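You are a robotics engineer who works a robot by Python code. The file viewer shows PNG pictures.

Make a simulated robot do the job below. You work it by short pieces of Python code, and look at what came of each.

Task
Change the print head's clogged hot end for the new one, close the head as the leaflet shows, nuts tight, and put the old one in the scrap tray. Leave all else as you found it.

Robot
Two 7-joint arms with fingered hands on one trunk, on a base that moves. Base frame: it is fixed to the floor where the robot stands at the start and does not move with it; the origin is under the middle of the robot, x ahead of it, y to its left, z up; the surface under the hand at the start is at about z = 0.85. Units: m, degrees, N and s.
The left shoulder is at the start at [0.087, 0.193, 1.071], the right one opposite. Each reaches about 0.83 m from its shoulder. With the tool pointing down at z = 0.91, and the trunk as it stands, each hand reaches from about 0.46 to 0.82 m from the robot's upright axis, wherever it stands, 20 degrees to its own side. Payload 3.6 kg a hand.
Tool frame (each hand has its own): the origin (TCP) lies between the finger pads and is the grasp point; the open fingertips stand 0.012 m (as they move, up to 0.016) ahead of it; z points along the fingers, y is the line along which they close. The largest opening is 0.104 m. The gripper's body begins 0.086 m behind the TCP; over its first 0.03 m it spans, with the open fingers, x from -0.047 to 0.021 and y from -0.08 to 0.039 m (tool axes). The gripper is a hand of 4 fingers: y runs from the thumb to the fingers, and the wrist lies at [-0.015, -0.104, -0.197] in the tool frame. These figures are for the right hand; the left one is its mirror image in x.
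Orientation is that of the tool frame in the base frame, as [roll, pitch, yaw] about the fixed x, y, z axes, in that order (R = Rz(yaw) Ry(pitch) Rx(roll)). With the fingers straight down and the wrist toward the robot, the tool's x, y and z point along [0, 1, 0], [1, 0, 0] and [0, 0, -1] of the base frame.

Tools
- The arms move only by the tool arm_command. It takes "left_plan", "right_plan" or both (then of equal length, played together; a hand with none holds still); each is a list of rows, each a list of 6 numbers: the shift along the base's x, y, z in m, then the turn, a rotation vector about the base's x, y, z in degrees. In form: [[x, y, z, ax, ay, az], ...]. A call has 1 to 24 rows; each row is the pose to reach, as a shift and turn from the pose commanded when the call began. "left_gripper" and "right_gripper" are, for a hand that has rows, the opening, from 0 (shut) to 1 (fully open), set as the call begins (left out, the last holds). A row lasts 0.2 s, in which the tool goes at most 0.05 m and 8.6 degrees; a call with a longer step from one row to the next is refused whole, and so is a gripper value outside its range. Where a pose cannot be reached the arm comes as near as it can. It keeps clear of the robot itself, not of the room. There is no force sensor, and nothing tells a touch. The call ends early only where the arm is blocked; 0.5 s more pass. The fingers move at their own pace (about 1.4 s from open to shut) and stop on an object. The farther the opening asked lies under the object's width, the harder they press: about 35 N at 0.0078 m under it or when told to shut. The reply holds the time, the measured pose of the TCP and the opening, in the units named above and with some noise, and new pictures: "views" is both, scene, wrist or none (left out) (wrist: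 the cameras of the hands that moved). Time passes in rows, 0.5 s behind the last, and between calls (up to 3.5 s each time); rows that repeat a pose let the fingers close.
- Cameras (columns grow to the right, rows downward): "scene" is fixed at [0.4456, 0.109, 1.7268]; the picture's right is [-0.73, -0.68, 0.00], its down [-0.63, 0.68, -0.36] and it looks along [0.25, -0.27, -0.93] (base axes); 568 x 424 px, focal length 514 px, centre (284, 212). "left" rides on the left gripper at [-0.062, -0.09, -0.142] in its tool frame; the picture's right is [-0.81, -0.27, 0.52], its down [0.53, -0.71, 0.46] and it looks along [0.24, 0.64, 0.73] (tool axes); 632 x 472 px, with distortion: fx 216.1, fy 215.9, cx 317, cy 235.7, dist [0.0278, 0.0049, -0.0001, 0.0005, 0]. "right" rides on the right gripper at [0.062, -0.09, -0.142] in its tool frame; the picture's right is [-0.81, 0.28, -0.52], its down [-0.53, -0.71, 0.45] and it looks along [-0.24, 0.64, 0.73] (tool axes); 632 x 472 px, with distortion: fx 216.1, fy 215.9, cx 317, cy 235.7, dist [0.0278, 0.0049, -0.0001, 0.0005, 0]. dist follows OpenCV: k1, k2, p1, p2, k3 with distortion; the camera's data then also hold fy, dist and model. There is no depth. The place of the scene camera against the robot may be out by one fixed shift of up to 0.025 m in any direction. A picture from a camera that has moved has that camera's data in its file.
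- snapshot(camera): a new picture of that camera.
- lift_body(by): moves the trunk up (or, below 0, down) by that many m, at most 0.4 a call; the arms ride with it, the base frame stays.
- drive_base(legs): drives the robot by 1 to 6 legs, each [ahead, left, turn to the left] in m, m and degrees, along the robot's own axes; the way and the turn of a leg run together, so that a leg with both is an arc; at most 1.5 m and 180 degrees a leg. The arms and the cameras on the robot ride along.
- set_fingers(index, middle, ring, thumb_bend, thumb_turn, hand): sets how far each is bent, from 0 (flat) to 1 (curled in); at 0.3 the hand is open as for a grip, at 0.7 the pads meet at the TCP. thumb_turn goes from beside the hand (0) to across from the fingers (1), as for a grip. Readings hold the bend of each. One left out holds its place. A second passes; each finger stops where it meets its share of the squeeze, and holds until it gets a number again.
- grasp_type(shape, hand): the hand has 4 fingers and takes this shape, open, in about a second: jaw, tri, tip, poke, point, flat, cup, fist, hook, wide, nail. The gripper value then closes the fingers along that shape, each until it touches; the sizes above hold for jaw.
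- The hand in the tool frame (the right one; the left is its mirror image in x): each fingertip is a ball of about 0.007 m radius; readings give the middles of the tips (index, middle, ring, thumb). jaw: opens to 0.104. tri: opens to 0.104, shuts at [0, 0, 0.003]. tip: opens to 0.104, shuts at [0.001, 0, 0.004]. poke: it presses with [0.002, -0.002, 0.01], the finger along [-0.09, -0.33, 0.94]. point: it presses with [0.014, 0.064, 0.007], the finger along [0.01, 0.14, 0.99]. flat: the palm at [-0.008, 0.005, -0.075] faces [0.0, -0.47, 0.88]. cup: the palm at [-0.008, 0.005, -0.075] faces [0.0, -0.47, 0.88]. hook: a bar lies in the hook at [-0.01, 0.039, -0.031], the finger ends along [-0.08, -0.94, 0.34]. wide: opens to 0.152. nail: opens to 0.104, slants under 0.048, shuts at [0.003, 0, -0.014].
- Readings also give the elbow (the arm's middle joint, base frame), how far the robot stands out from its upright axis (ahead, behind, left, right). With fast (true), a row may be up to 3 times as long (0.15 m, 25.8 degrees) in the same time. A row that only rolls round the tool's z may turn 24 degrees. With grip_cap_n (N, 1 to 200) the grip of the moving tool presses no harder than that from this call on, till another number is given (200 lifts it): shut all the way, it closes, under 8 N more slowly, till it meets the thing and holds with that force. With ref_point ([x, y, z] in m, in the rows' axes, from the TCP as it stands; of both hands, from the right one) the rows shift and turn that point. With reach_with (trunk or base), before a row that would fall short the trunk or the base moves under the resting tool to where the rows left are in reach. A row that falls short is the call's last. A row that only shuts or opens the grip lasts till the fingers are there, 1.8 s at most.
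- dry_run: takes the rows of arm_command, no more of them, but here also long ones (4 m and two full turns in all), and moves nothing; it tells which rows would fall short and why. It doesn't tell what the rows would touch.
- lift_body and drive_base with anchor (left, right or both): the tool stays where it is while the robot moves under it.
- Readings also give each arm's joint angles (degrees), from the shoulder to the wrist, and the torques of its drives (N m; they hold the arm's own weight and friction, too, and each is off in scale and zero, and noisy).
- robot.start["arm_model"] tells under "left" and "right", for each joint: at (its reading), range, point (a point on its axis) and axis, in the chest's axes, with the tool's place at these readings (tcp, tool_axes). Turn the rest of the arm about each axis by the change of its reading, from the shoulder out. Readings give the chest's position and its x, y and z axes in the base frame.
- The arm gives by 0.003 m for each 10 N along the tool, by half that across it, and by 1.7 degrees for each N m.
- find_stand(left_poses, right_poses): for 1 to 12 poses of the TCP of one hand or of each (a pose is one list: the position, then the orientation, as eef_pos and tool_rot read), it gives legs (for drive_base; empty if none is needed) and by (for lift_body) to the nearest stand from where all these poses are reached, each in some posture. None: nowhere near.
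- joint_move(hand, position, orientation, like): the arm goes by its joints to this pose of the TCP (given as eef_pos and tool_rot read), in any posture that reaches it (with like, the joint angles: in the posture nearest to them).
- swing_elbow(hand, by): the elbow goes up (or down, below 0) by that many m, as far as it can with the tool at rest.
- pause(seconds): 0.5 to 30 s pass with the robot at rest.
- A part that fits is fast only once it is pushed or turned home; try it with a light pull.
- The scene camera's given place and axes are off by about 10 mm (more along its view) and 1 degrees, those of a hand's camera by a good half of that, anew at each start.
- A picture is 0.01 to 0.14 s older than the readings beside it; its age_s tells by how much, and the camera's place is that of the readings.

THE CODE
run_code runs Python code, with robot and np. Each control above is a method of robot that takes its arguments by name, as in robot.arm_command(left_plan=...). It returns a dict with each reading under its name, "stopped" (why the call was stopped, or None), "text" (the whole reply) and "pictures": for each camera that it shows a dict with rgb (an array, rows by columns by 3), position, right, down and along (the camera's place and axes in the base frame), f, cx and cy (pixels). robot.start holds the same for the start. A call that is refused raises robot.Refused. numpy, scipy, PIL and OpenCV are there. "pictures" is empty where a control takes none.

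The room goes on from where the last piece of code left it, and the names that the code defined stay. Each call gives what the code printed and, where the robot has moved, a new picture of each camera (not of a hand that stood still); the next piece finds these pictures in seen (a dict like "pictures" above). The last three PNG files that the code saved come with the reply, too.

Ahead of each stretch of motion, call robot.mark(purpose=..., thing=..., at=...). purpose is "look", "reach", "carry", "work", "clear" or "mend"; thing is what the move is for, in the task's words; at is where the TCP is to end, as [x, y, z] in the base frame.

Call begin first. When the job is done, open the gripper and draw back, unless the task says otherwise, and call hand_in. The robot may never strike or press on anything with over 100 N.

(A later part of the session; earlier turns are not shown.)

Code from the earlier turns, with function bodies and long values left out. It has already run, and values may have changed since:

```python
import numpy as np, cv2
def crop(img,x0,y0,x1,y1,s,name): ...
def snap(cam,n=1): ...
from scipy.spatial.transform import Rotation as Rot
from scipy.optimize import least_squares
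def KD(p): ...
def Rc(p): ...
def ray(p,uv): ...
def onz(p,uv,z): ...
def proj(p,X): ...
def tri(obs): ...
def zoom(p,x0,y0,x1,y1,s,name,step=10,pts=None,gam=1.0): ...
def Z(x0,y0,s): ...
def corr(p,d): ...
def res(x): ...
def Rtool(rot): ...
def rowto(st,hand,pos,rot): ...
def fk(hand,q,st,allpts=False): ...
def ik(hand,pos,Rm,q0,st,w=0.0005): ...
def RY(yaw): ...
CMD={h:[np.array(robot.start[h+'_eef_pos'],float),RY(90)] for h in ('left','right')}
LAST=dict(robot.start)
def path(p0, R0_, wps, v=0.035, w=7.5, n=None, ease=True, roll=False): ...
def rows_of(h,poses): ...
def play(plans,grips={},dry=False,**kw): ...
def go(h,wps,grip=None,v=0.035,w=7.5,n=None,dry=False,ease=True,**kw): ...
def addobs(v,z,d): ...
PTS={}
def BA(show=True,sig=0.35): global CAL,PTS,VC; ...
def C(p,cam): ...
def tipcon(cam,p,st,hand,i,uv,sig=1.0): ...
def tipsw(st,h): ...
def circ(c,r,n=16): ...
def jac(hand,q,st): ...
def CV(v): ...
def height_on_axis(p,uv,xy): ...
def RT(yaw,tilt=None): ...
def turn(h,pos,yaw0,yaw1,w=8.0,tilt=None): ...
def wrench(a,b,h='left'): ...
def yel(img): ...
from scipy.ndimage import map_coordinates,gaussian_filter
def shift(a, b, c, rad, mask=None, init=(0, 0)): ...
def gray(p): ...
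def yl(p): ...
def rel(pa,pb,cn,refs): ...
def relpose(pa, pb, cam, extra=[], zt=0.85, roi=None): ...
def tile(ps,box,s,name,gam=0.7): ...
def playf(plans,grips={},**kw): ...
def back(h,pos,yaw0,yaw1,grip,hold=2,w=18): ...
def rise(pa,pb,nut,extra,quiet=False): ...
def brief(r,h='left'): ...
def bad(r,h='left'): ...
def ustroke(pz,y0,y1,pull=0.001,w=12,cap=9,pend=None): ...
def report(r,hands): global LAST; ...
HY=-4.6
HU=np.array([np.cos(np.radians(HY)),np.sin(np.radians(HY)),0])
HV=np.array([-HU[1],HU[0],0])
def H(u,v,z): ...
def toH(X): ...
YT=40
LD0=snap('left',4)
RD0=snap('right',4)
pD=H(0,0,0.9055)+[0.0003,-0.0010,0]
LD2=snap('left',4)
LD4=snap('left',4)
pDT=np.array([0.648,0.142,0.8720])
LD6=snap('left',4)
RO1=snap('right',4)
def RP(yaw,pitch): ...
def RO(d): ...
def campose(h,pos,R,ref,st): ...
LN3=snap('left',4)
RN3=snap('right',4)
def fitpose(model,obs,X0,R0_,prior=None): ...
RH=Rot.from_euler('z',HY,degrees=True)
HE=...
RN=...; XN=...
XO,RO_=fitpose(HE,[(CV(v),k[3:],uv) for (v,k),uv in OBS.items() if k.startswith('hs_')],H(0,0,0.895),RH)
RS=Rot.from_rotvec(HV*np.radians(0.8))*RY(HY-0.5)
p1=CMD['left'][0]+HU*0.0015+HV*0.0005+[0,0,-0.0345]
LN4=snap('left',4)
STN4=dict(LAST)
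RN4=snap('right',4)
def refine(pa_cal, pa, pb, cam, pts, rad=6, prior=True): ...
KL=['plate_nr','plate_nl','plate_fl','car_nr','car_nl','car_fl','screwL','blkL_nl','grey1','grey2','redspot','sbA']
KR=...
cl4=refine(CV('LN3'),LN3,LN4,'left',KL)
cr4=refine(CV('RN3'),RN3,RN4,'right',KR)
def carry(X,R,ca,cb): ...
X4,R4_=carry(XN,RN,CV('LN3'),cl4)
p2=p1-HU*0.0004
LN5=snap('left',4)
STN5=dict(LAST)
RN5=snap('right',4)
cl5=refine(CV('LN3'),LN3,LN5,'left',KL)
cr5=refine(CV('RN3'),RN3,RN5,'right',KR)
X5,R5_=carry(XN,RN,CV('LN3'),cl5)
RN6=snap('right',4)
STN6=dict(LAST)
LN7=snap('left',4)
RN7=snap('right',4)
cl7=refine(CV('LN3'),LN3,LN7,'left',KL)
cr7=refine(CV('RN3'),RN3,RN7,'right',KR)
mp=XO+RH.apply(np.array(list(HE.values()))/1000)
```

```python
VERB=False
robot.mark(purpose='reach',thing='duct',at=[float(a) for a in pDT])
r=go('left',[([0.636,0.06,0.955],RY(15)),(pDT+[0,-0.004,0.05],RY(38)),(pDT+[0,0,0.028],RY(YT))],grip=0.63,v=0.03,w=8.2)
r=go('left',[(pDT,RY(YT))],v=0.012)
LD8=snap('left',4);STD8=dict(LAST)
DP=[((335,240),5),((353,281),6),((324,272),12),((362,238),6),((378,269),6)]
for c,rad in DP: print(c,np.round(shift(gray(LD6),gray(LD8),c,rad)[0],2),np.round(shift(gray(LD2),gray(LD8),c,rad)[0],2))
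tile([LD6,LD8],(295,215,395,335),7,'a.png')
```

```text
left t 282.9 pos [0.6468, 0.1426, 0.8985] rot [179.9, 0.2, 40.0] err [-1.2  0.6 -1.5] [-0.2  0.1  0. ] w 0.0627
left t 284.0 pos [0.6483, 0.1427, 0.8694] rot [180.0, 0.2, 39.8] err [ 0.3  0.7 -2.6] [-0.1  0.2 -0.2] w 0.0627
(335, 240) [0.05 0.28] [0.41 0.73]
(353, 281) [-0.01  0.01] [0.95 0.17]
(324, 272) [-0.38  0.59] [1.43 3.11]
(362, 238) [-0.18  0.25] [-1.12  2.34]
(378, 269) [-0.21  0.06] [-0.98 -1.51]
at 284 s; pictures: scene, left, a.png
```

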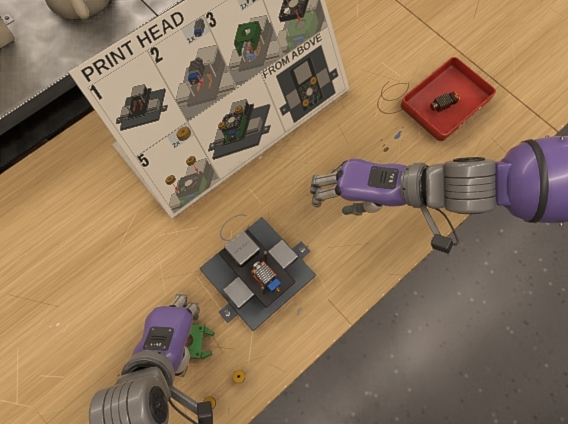

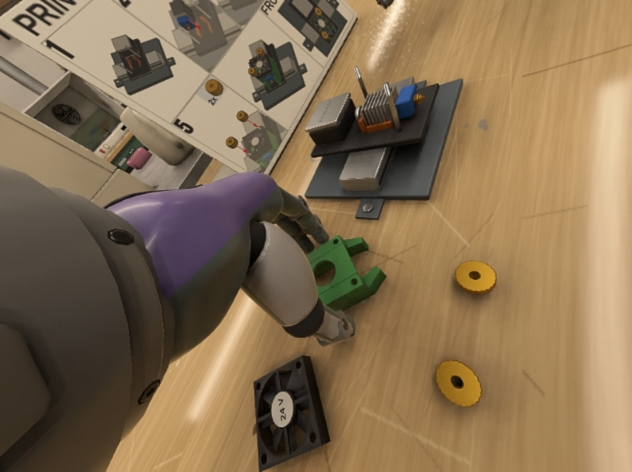

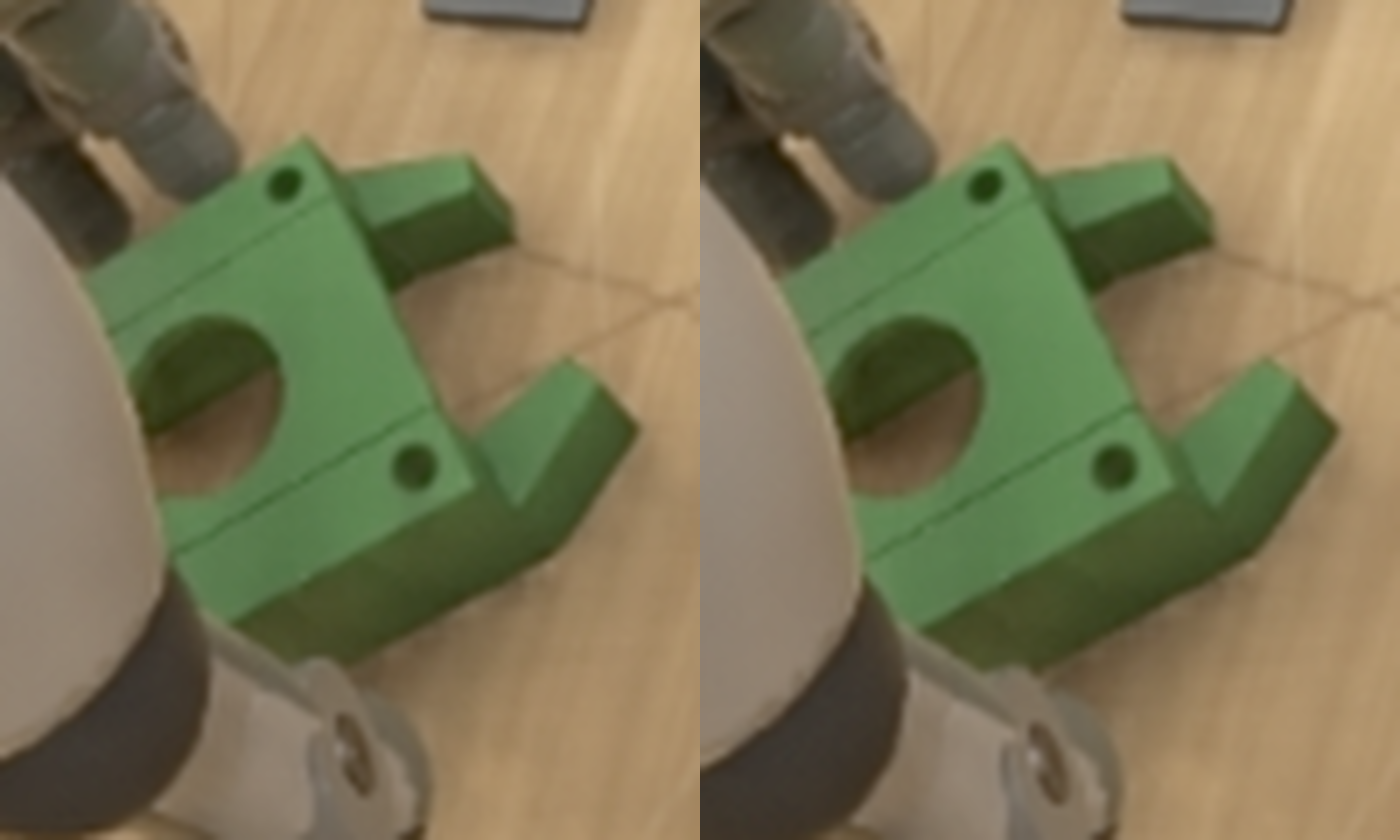

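```python
r=play({'left':[tuple(CMD['left'])]*5},{'left':0.40},grip_cap_n=8)
LD9=snap('left',3);STD9=dict(LAST)
robot.mark(purpose='carry',thing='duct',at=[float(a) for a in pD])
r=go('left',[(pDT+[0,-0.002,0.04],RY(38)),([0.640,0.085,0.958],RY(20)),(pD+[0,0.008,0.061],RY(-3)),(pD+[0,0,0.051],RY(HY))],v=0.028,w=8.2)
LD10=snap('left',5);STD10=dict(LAST);RD10=snap('right',5)
zoom(LD10,295,215,405,335,9,'a.png',gam=0.7)
zoom(RD10,140,70,300,210,8,'b.png',gam=0.7)
tile([LD4,LD10],(295,215,405,335),6,'c.png')
```

```text
left t 286.0 pos [0.6482, 0.1427, 0.8693] rot [180.0, 0.1, 39.8] err [ 0.2  0.7 -2.7] [-0.1  0.1 -0.2] w 0.0446
left t 288.3 pos [0.6283, -0.0139, 0.9565] rot [-179.9, 0.3, -4.6] err [-0.6  0.9  0. ] [ 0.1  0.3 -0. ] w 0.0442
at 288 s; pictures: scene, left, a.png, b.png, c.png
```

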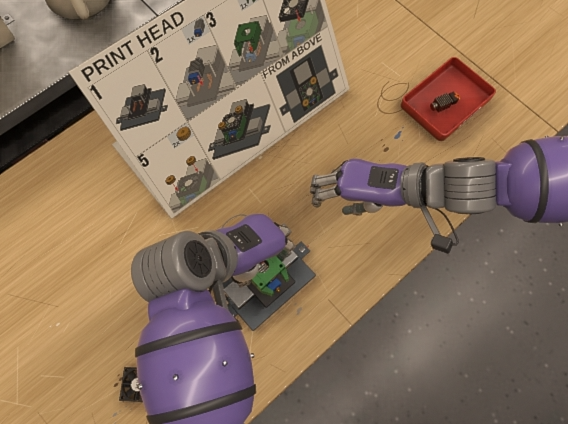

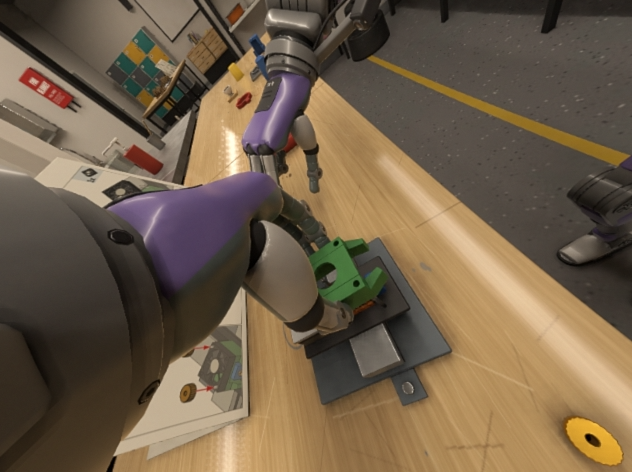

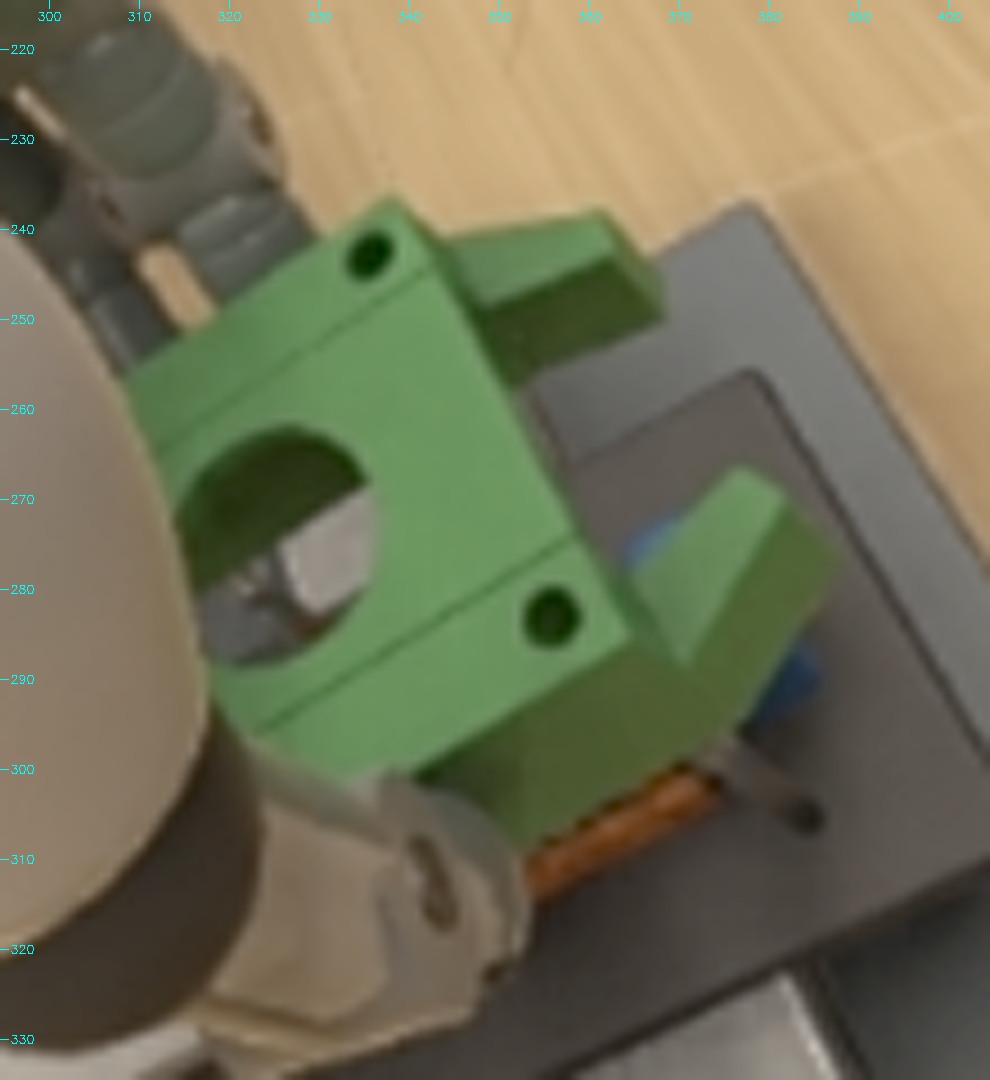

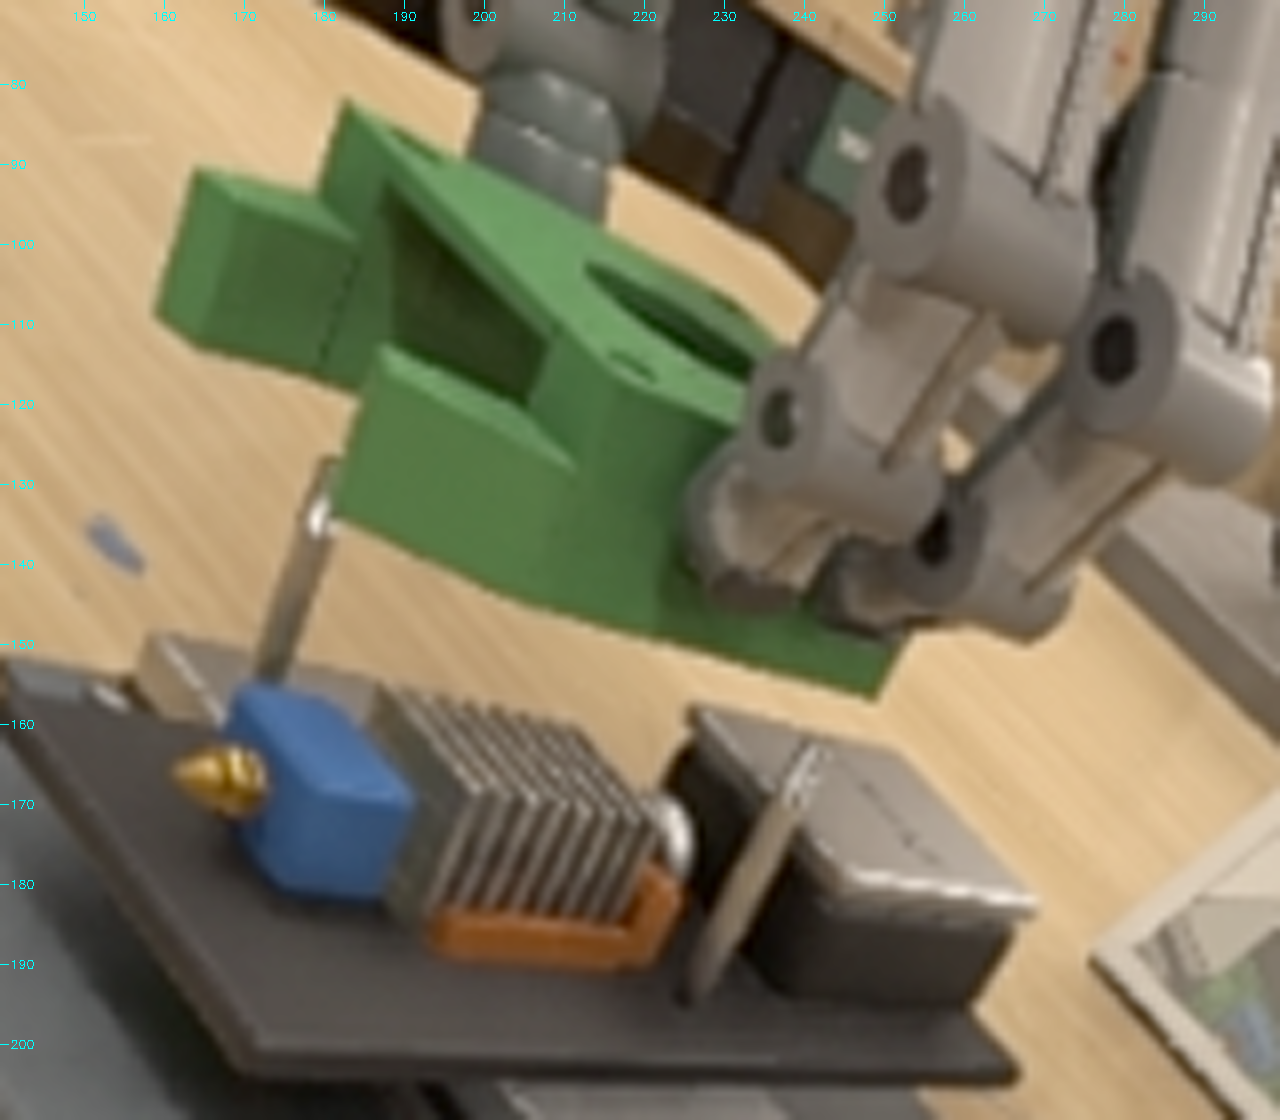

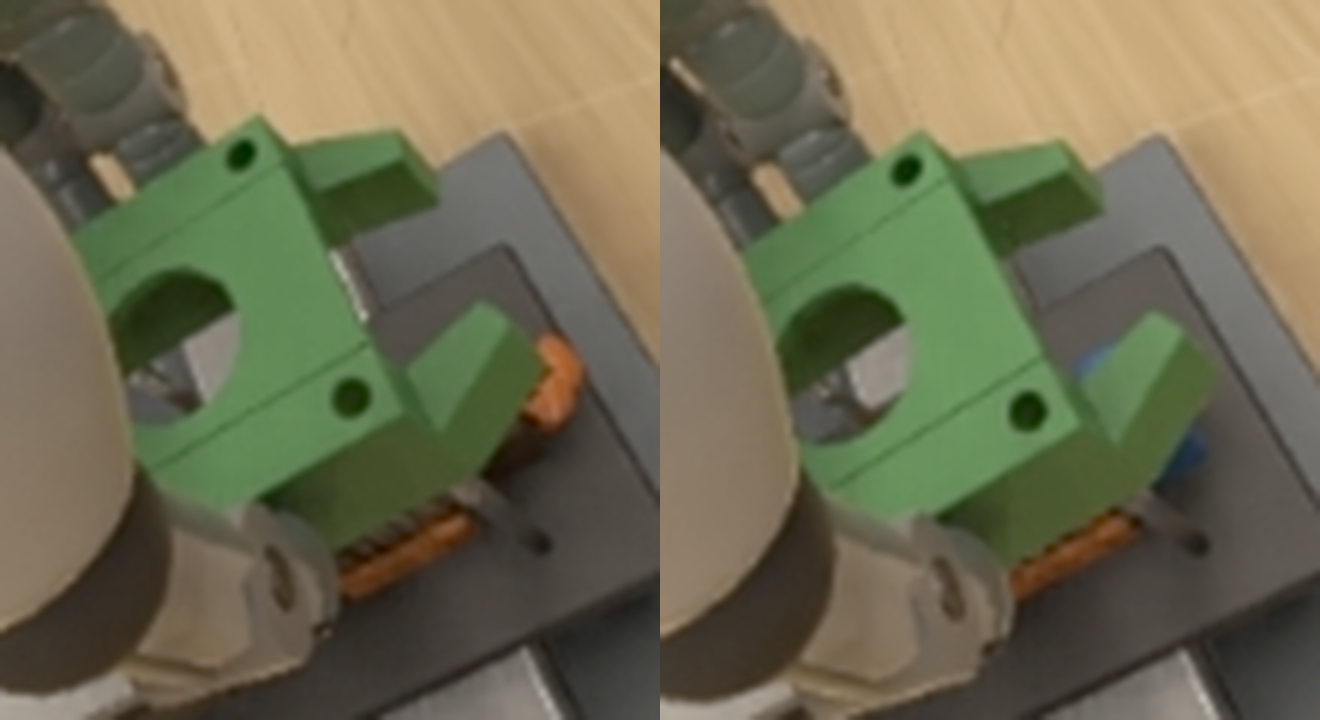

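```python
cD0=refine(CV('LN3'),LN3,LD0,'left',KL);cRD0=refine(CV('RO1'),RO1,RD0,'right',['plate_nl','plate_nr','car_nl','car_nr','screwL','screwR','blkR_nr','blkR_fr','grey1','blue'])
zd=Z(280,215,7);zq=Z(85,130,10)
DM={}
for k,(a,b) in dict(h_nr=((526,309),(686,826)),h_nl=((655,566),(396,645)),t_nl=((704,583),(331,645)),t_nr=((543,266),(690,870)),Rot=((682,281),(535,930)),Rit=((690,316),(520,905)),Lit=((775,466),(318,798)),Lot=((806,490),(288,780))).items():
    X,e=tri([(cD0,zd(*a)),(cRD0,zq(*b))]);print(k,toH(X),e)
print('Lob',toH(onz(cD0,zd(835,536),0.8825)),'Rob',toH(onz(cRD0,zq(550,992),0.8825)),'Lib',toH(onz(cRD0,zq(348,862),0.8825)),'Lroot',toH(onz(cD0,zd(733,595),0.9)),'Rroot',toH(onz(cRD0,zq(692,907),0.9)),'hfr',toH(onz(cD0,zd(290,445),0.9105)),'hfl',toH(onz(cRD0,zq(651,498),0.9105)),'tfl',toH(onz(cRD0,zq(650,462),0.9105)))
cl10=refine(CV('LN3'),LN3,LD10,'left',KL);cr10=refine(CV('RN3'),RN3,RD10,'right',KR)
cl4r=refine(CV('LN3'),LN3,LD4,'left',KL)
zoom(RD10,150,75,260,165,12,'b.png',gam=0.7)
```

```text
left n 8 of 12 med px 0.07 [ 0.19 -1.36 -0.7   0.05 -0.02  0.05]
right n 9 of 10 med px 0.04 [ 0.16  0.33  0.09 -0.02  0.08 -0.04]
h_nr [-20.5 -20.2 910.5] [array([ 0., -0.]), array([ 0., -0.])]
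h_nl [-20.5  20.2 910. ] [array([-0.1,  0. ]), array([-0.,  0.])]
t_nl [-24.9  24.6 909.4] [array([ 0., -0.]), array([ 0., -0.])]
t_nr [-25.4 -25.  910.1] [array([ 0.1, -0. ]), array([ 0., -0.])]
Rot [-40.4 -16.4 902.1] [array([ 0., -0.]), array([ 0., -0.])]
Rit [-38.4 -12.  900.7] [array([-0.4,  0.1]), array([-0.3,  0.1])]
Lit [-39.2  12.9 901.2] [array([ 0.9, -0.1]), array([ 0.7, -0.3])]
Lot [-40.1  17.1 901. ] [array([-0.2,  0. ]), array([-0.2,  0.1])]
Lob [-39.   17.3 882.5] Rob [-39.3 -15.9 882.5] Lib [-38.3  13.5 882.5] Lroot [-25.8  24.1 900. ] Rroot [-25.5 -25.  900. ] hfr [ 20.1 -20.9 910.5] hfl [ 19.2  20.1 910.5] tfl [ 24.2  24.6 910.5]
left n 11 of 12 med px 0.11 [ 0.39 -0.59 -0.3  -0.    0.01  0.02]
right n 12 of 14 med px 0.05 [ 0.08 -0.21  0.01 -0.01 -0.   -0.01]
left n 10 of 12 med px 0.08 [-0.36 -0.34 -0.25  0.11 -0.02  0.07]
at 288 s; pictures: b.png
```

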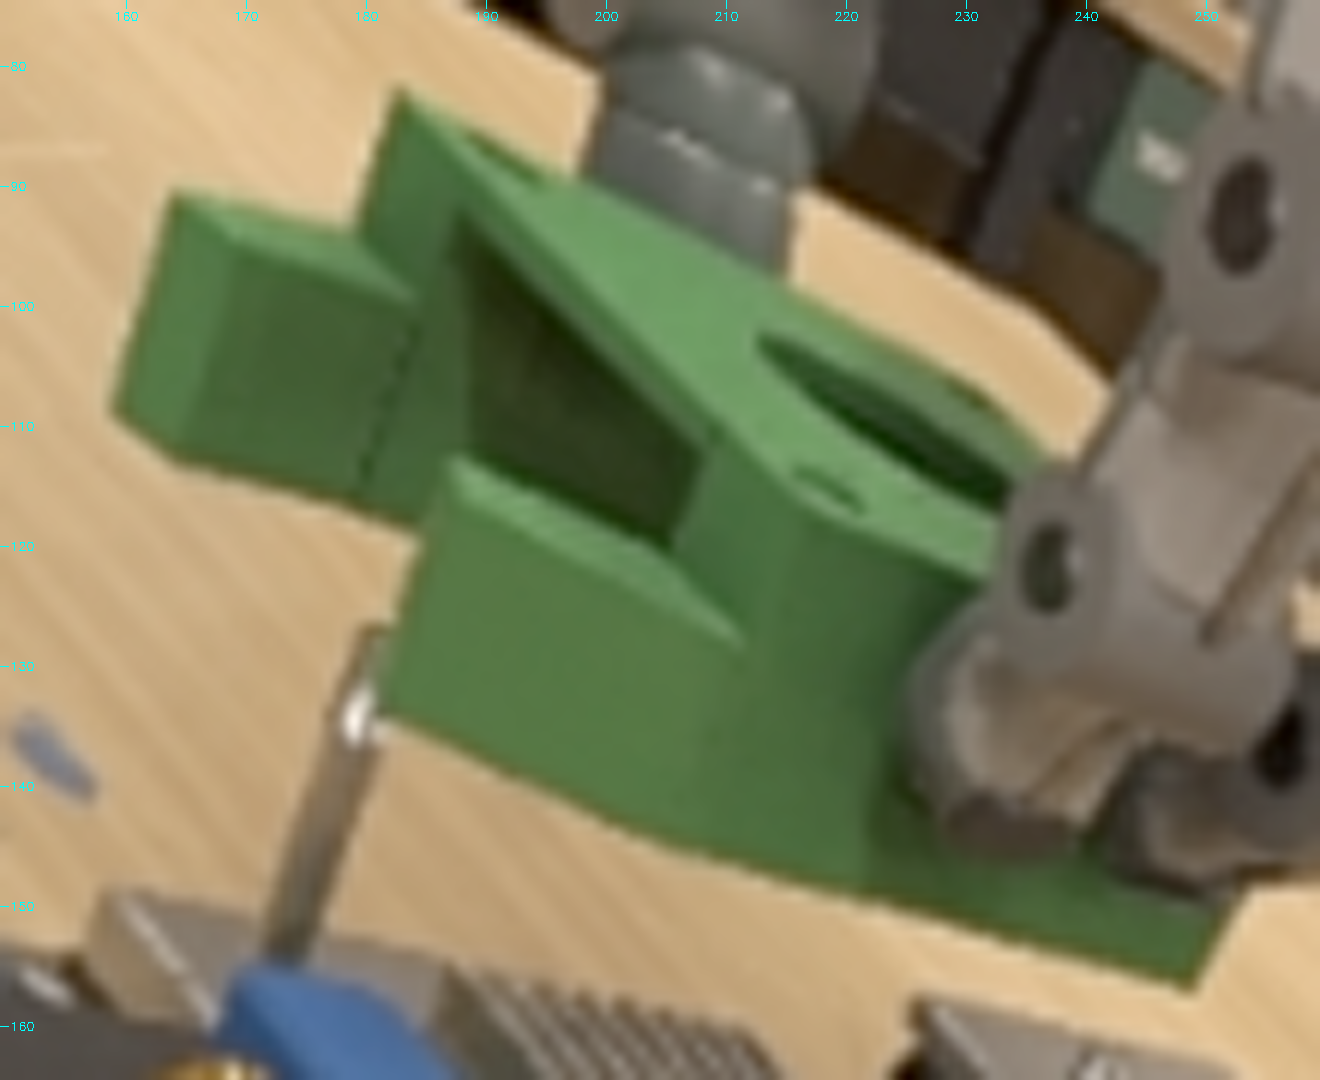

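```python
DM=dict(h_nr=(-20,-20,0),h_nl=(-20,20,0),h_fr=(20,-20,0),t_nl=(-24.7,24.7,0),t_nr=(-24.7,-24.7,0),Rot=(-39.7,-16.7,-9),Lot=(-39.7,16.7,-9),Rit=(-38.5,-12.4,-9),Lit=(-38.5,12.4,-9),Lob=(-39.7,16.7,-28),Lib=(-38.5,12.4,-28),Rib=(-38.5,-12.4,-28),Lroot=(-24.9,24.7,-9),Rroot=(-24.9,-24.7,-9),b_fr=(24.7,-24.7,-28),hb_A=(-20,20,-28),hb_B=(20,-20,-28))
zl=Z(295,215,9);zr=Z(150,75,12)
obsL=dict(h_nr=(370,256),h_nl=(552,617),t_nr=(393,194),t_nl=(632,635),Rot=(602,211),Rit=(612,250),Rib=(666,315),Lit=(738,465),Lot=(783,492),Lob=(842,562),Lroot=(688,665))
obsR=dict(t_nl=(402,88),t_nr=(803,512),h_nr=(828,489),h_nl=(505,163),Lot=(173,192),Lob=(110,412),Lib=(175,462),Rit=(455,455),Rroot=(747,645),b_fr=(1195,992))
XD,RD=fitpose(DM,[(cl10,k,zl(*u)) for k,u in obsL.items()]+[(cr10,k,zr(*u)) for k,u in obsR.items()],H(0,0,0.962),RH)
for k in ('hb_A','hb_B'): print(k,toH(XD+RD.apply(np.array(DM[k])/1000)))
print('studs',toH(PTS['stA']),toH(PTS['stB']))
# reference: duct just drawn off the studs, same features tracked back into that picture
def track(pa,pb,uvs,rad=5,init=(0,0)):
    out={}
    for k,u in uvs.items():
        s,q=shift(gray(pa),gray(pb),u,rad,init=init);out[k]=(u+s,round(float(q),2))
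    return out
def gm(p):
    f=p['rgb'].astype(np.float32);return gaussian_filter(f[...,1]-0.5*(f[...,0]+f[...,2]),0.5)
ob4=[]
for k,u in obsL.items():
    fn=gray if k[0]=='h' or k in('t_nl','Lroot','Rit','Lot') else gm
    s,q=shift(fn(LD10),fn(LD4),zl(*u),5,init=(-1.5,-2));print(k,np.round(s,2),round(float(q),2),end='; ')
    if q<0.4: ob4.append((cl4r,k,zl(*u)+s))
print();X4d,R4d=fitpose(DM,ob4,H(0,0,0.962),RH,prior=np.r_[[0.01]*2,0.0007,np.radians([1,1,3])])
for k in ('hb_A','hb_B'): print(k,toH(X4d+R4d.apply(np.array(DM[k])/1000)))
```

```text
pose in head [ -1.1   2.9 961.2] rot [ 0.8 -0.2  2.4] sd [0.1 0.1 0.1 0.2 0.2 0.2] res [0.0, 0.3, 0.0, -0.4, -0.0, 0.3, -0.4, -0.3, -0.3, -0.2, -0.3, -0.1, 1.6, 2.1, 0.4, -0.9, -0.4, -0.2, 0.5, 0.5, -1.8, -0.0, -0.4, -0.8, 0.6, -0.5, 0.3, 0.0, -0.2, -1.0, 0.9, -1.8, -0.3, 3.0, -1.3, 2.5, -0.4, -0.8, 0.7, -1.2, -1.0, 1.0]
hb_A [-21.8  22.4 933.4]
hb_B [ 19.8 -15.9 933. ]
studs [-20.5  20.  926.2] [ 19.6 -20.2 926.2]
h_nr [-0.87 -2.4 ] 0.17; h_nl [-2.73 -2.33] 0.1; t_nr [-0.95 -2.47] 0.06; t_nl [-2.87 -2.41] 0.18; Rot [-0.99 -1.94] 0.05; Rit [-0.97 -1.89] 0.1; Rib [-0.64 -1.67] 0.06; Lit [-2.11 -1.66] 0.03; Lot [-2.26 -1.54] 0.29; Lob [-2.23 -1.12] 0.15; Lroot [-2.59 -2.02] 0.12; 
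pose in head [-5.000e-01  4.000e-01  9.614e+02] rot [-1.6 -0.9  0.7] sd [0.1 0.3 0.5 0.4 0.4 0.3] res [-0.1, -0.0, 0.7, 0.0, 0.0, -0.0, 0.4, 0.5, -0.3, -0.5, -0.5, -0.4, 0.7, 1.3, 0.6, -0.7, -0.1, -0.0, 0.2, -0.3, -1.6, 0.1]
hb_A [-20.3  19.3 932.5]
hb_B [ 20.2 -20.2 934.2]
at 288 s; pictures: none, as the robot has not moved
```

```python
cD2=refine(CV('LN3'),LN3,LD2,'left',['plate_nr','plate_nl','plate_fl','car_nl','car_fl','screwL','blkL_nl','grey1','grey2','redspot'])
print([np.round(shift(gray(LD2),gray(LD4),c,5)[0],2).tolist() for c in ((335,240),(353,281),(361,283),(367,286))])
Xseat=H(-0.0004,0,0.9102)
hz=dict(h_nr=0,h_nl=0,t_nr=0,t_nl=0,Rot=-9.5,Rit=-9.5,Rib=-25,Lit=-9.5,Lot=-9.5,Lob=-25,Lroot=-9.5)
DM2=dict(DM);REF4={k:uv for _,k,uv in ob4}
for k,uv in REF4.items():
    DM2['L'+k]=RH.inv().apply(onz(cD2,uv,0.9102+hz[k]/1000)-Xseat)*1000;print(k,np.round(DM2['L'+k],1),end=';')
print()
def ductfit(cl,pl,cr,obsR,X0,init=(1.5,2)):
    ob=[]
    for k,uv in REF4.items():
        fn=gray if k[0]=='h' or k in('t_nl','Lroot','Rit','Lot') else gm
        s,q=shift(fn(LD4),fn(pl),uv,5,init=init)
        if q<0.35: ob.append((cl,'L'+k,uv+s))
    X,R=fitpose(DM2,ob+[(cr,k,u) for k,u in obsR.items()],X0,RH)
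    for k in ('hb_A','hb_B'): print(k,toH(X+R.apply(np.array(DM[k])/1000)))
    return X,R
oR={k:zr(*obsR[k]) for k in ('t_nl','t_nr','h_nr','h_nl','b_fr')}
XD,RD=ductfit(cl10,LD10,cr10,oR,H(0,0,0.962))
```

```text
left n 8 of 10 med px 0.07 [ 0.13  0.88 -0.36 -0.    0.05  0.08]
[[-0.06, 0.08], [0.38, -0.45], [-0.2, -0.01], [0.07, -0.22]]
h_nr [-19.9 -19.7   0. ];h_nl [-20.1  20.2   0. ];t_nr [-24.4 -24.5   0. ];t_nl [-25.2  24.7   0. ];Rot [-39.3 -16.5  -9.5];Rit [-38.3 -12.2  -9.5];Rib [-38.3 -12.6 -25. ];Lit [-37.9  12.5  -9.5];Lot [-39.8  16.6  -9.5];Lob [-39.6  17.7 -25. ];Lroot [-26.4  25.2  -9.5];
pose in head [ -1.2   2.4 961.3] rot [-0.1 -1.   1.7] sd [0.1 0.1 0.2 0.3 0.3 0.2] res [0.3, 0.1, 0.2, -0.3, -0.0, 0.1, 0.2, -0.6, -0.2, 0.3, 0.1, 0.3, -0.1, 0.4, -0.1, 0.1, 0.0, 0.0, -0.5, 0.2, 0.1, -0.2, -0.2, 0.2, 0.3, -0.7, 0.1, -0.1, -0.0, -0.3, 0.0, 1.0]
hb_A [-21.3  21.8 932.9]
hb_B [ 19.9 -17.1 933.7]
at 288 s; pictures: none, as the robot has not moved
```

```python
def correct(h,X,R,Xgoal,Rgoal,gain_rot=1.0):
    dR=Rot.from_rotvec((Rgoal*R.inv()).as_rotvec()*gain_rot);p,Rc_=CMD[h];pm=np.array(LAST[h+'_eef_pos'])
    return p+(Xgoal+dR.apply(pm-X)-pm),dR*Rc_
pg,Rg=correct('left',XD,RD,H(-0.0004,0,0.9572),RH)
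print(pg-CMD['left'][0],Rg.as_euler('xyz',degrees=True))
r=go('left',[(pg,Rg)],n=3)
LD11=snap('left',5);RD11=snap('right',5);STD11=dict(LAST)
cl11=refine(CV('LN3'),LN3,LD11,'left',KL);cr11=refine(CV('RN3'),RN3,RD11,'right',KR)
def trackR(pa,pb,oR,cb,Xp,Rp,model,ca,Xa,Ra,fnm=None):
    out={}
    for k,u in oR.items():
        m=np.array(model[k])/1000;i=proj(cb,Xp+Rp.apply(m))[0]-proj(ca,Xa+Ra.apply(m))[0]
        fn=(fnm or (lambda k:gray))(k)
        s,q=shift(fn(pa),fn(pb),u,4,init=i)
        if q<0.45 and np.linalg.norm(s-i)<2.5: out[k]=u+s
    return out
Xp,Rp=carry(XD,RD,cl10,cl11);print('by hand motion',toH(Xp),np.round((RH.inv()*Rp).as_rotvec(degrees=True),1))
fnm=lambda k: gm if k in('t_nl','b_fr') else gray
oR11=trackR(RD10,RD11,oR,cr11,Xp,Rp,DM,cr10,XD,RD,fnm);print(list(oR11))
XD1,RD1=ductfit(cl11,LD11,cr11,oR11,H(0,0,0.957))
zoom(RD11,150,75,270,205,9,'b.png',gam=0.7,pts=proj(cr11,[XD1+RD1.apply(np.array(DM[k])/1000) for k in ('hb_A','hb_B','b_fr')]))
```

```text
[ 0.00045391 -0.00245651 -0.00411839] [-179.91924086    0.98453832   -6.27101453]
left t 289.2 pos [0.6289, -0.0175, 0.9492] rot [179.9, 0.9, -6.3] err [-0.5 -0.2 -3.2] [-0.2 -0.1 -0. ] w 0.0441
left n 10 of 12 med px 0.12 [ 0.51 -0.41 -0.92 -0.07  0.   -0.02]
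right n 12 of 14 med px 0.04 [ 0.08 -0.17  0.04 -0.   -0.01 -0.  ]
by hand motion [-5.000e-01 -1.000e-01  9.558e+02] [-0.3 -0.3  0. ]
['t_nl', 't_nr', 'h_nr', 'h_nl', 'b_fr']
pose in head [-5.000e-01 -1.000e-01  9.562e+02] rot [-0.1 -0.4 -0.5] sd [0.1 0.1 0.2 0.3 0.3 0.2] res [0.3, -0.0, 0.2, -0.4, 0.1, -0.1, 0.2, -0.4, -0.1, 0.3, 0.2, 0.5, -0.1, 0.5, -0.1, 0.2, -0.6, 0.3, 0.2, -0.4, -0.4, 0.2, 0.5, -0.7, 0.4, -0.2, 0.2, -0.2, -0.2, 0.9]
hb_A [-20.1  20.  928. ]
hb_B [ 19.6 -20.3 928.3]
at 289 s; pictures: scene, left, b.png
```

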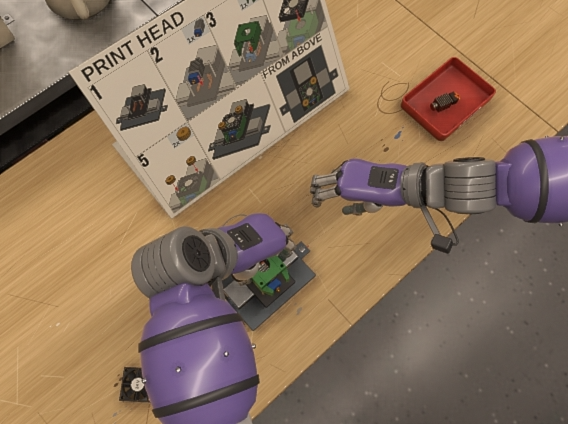

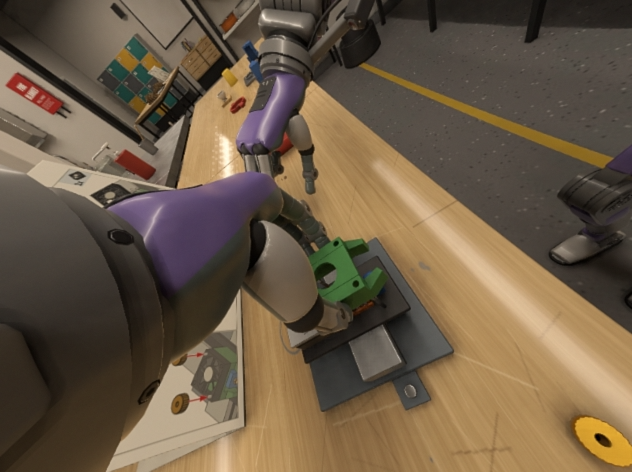

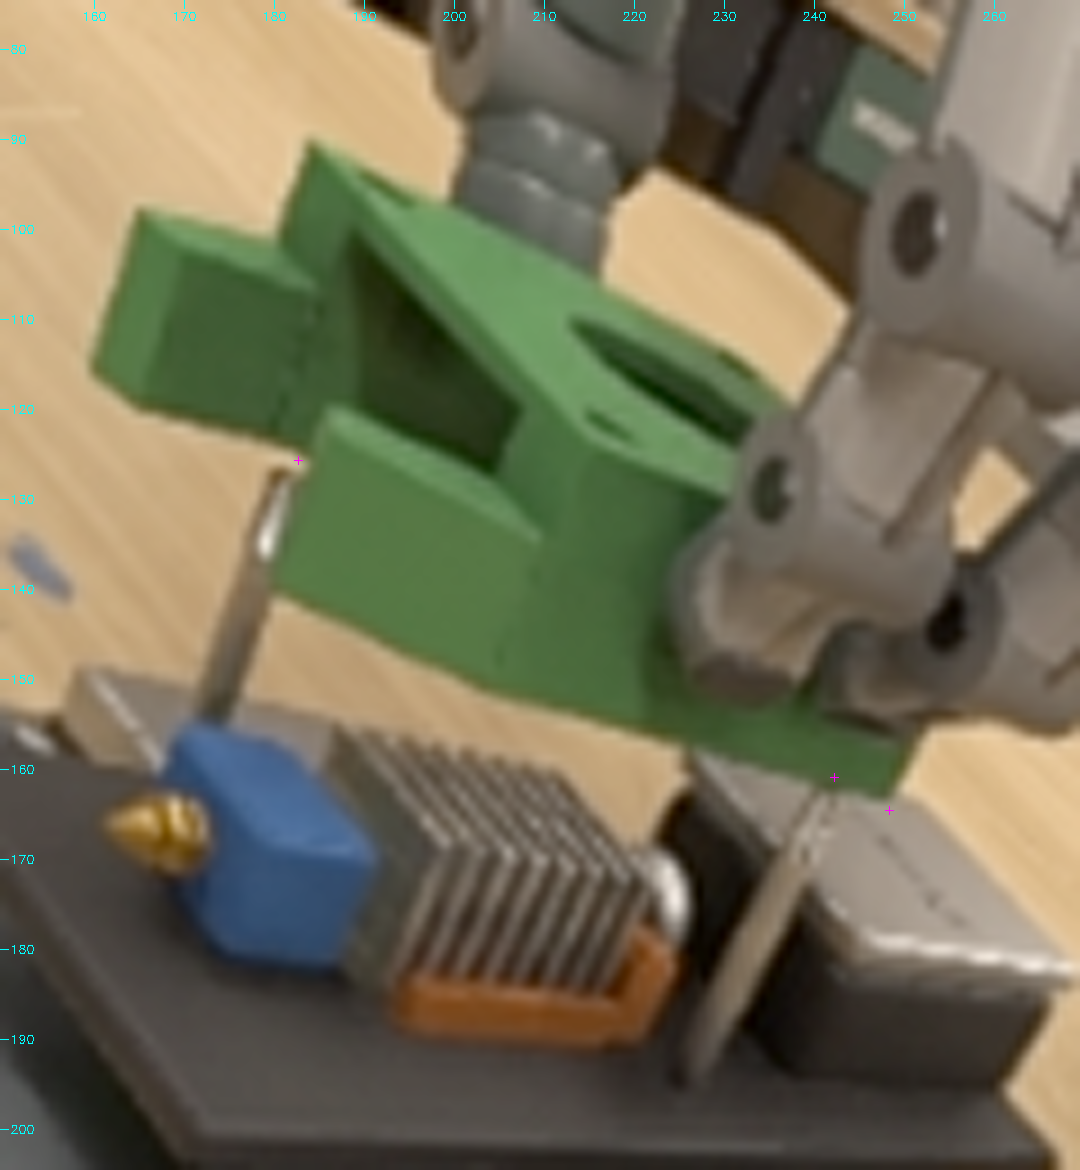

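```python
import inspect
a=snap('left',2);b=snap('right',2)
zoom(a,220,170,440,360,4,'a.png',step=20,gam=0.7)
zoom(b,130,50,320,220,5,'b.png',step=20,gam=0.7)
print(LAST['left_eef_pos'],LAST['left_tool_rot'] if 'left_tool_rot' in LAST else LAST.keys())
```

```text
[0.6289, -0.0175, 0.9492] [179.9, 0.9, -6.3]
at 289 s; pictures: a.png, b.png
```

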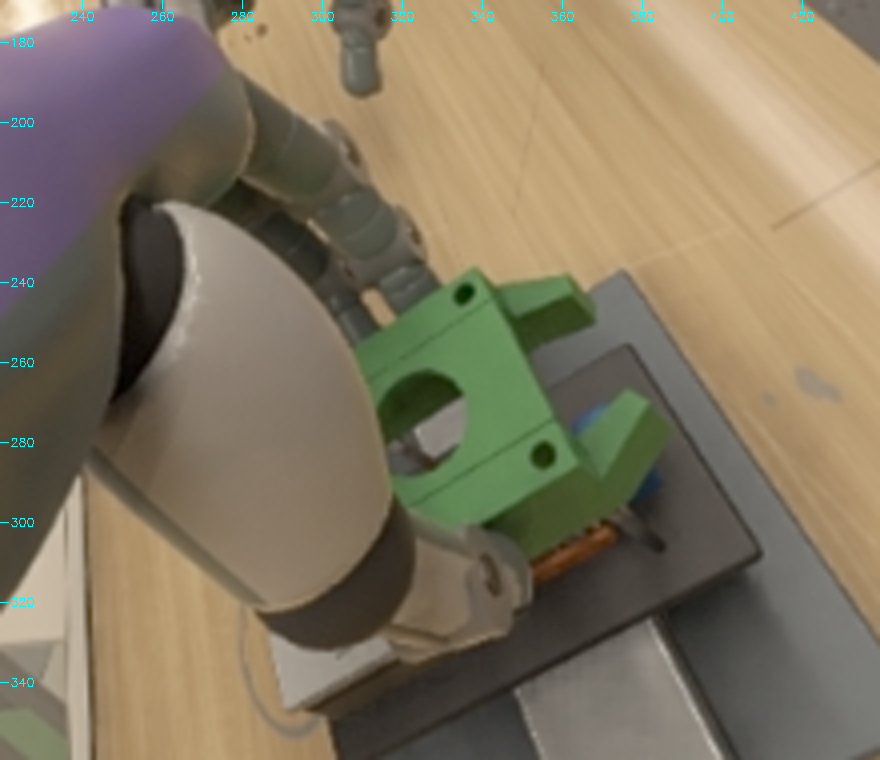

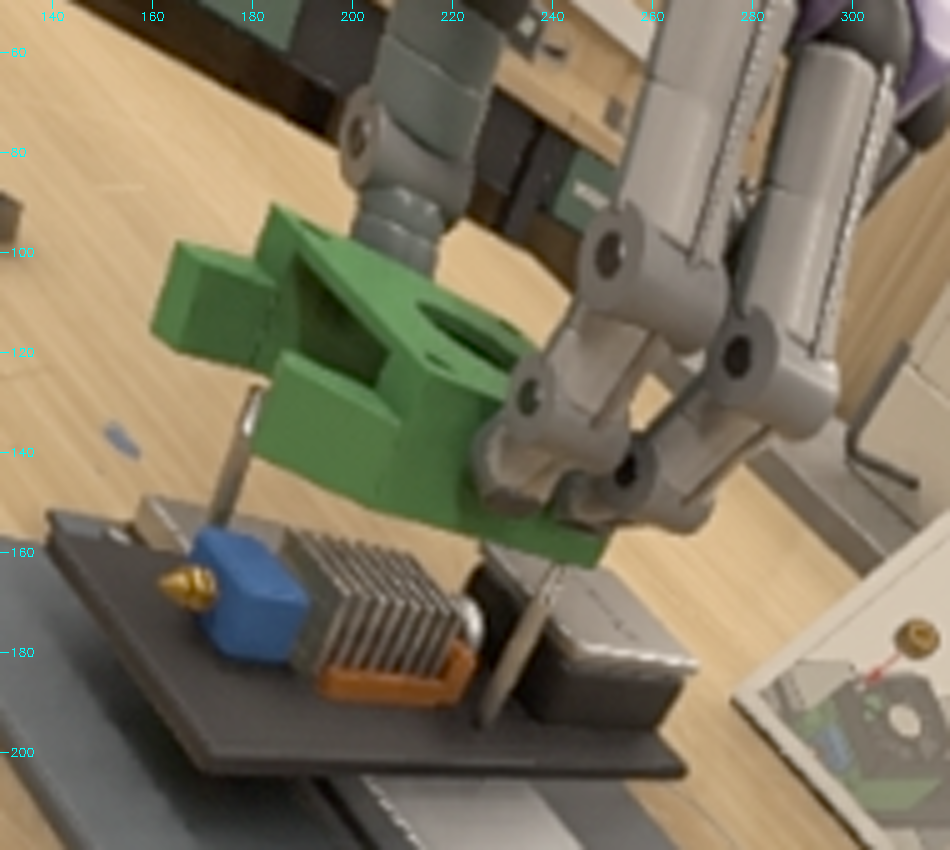

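```python
r0=dict(LAST)
p,R_=CMD['left']
robot.mark(purpose='carry',thing='duct',at=[float(p[0]),float(p[1]),float(p[2]-0.046)])
r=play({'left':[(p-[0,0,d],R_) for d in (0.0015,0.0035,0.006,0.009)]})
print(wrench(r,r0))
LD12=snap('left',2);RD12=snap('right',2)
tile([LD11,LD12],(260,200,420,340),5,'a.png')
tile([RD11,RD12],(140,70,300,210),5,'b.png')
for k,uv in REF4.items():
    print(k,np.round(shift(gray(LD11),gray(LD12),uv+[1.5,2],5)[0],2))
```

```text
left t 290.3 pos [0.6282, -0.0176, 0.9426] rot [180.0, 1.0, -6.3] err [-1.2 -0.3 -0.8] [-0.1  0.  -0. ] w 0.0441
[-14.3    3.83  -0.95  -0.89  -2.94   1.66]
h_nr [-0.13  0.43]
h_nl [-1.18  1.11]
t_nr [-0.05  0.15]
t_nl [-1.13  1.17]
Rot [0.21 0.6 ]
Rit [0.37 1.04]
Rib [-0.6   0.44]
Lit [-0.66  1.28]
Lot [-0.45  1.2 ]
Lob [-0.05  0.96]
Lroot [-0.97  0.88]
at 290 s; pictures: scene, left, a.png, b.png
```

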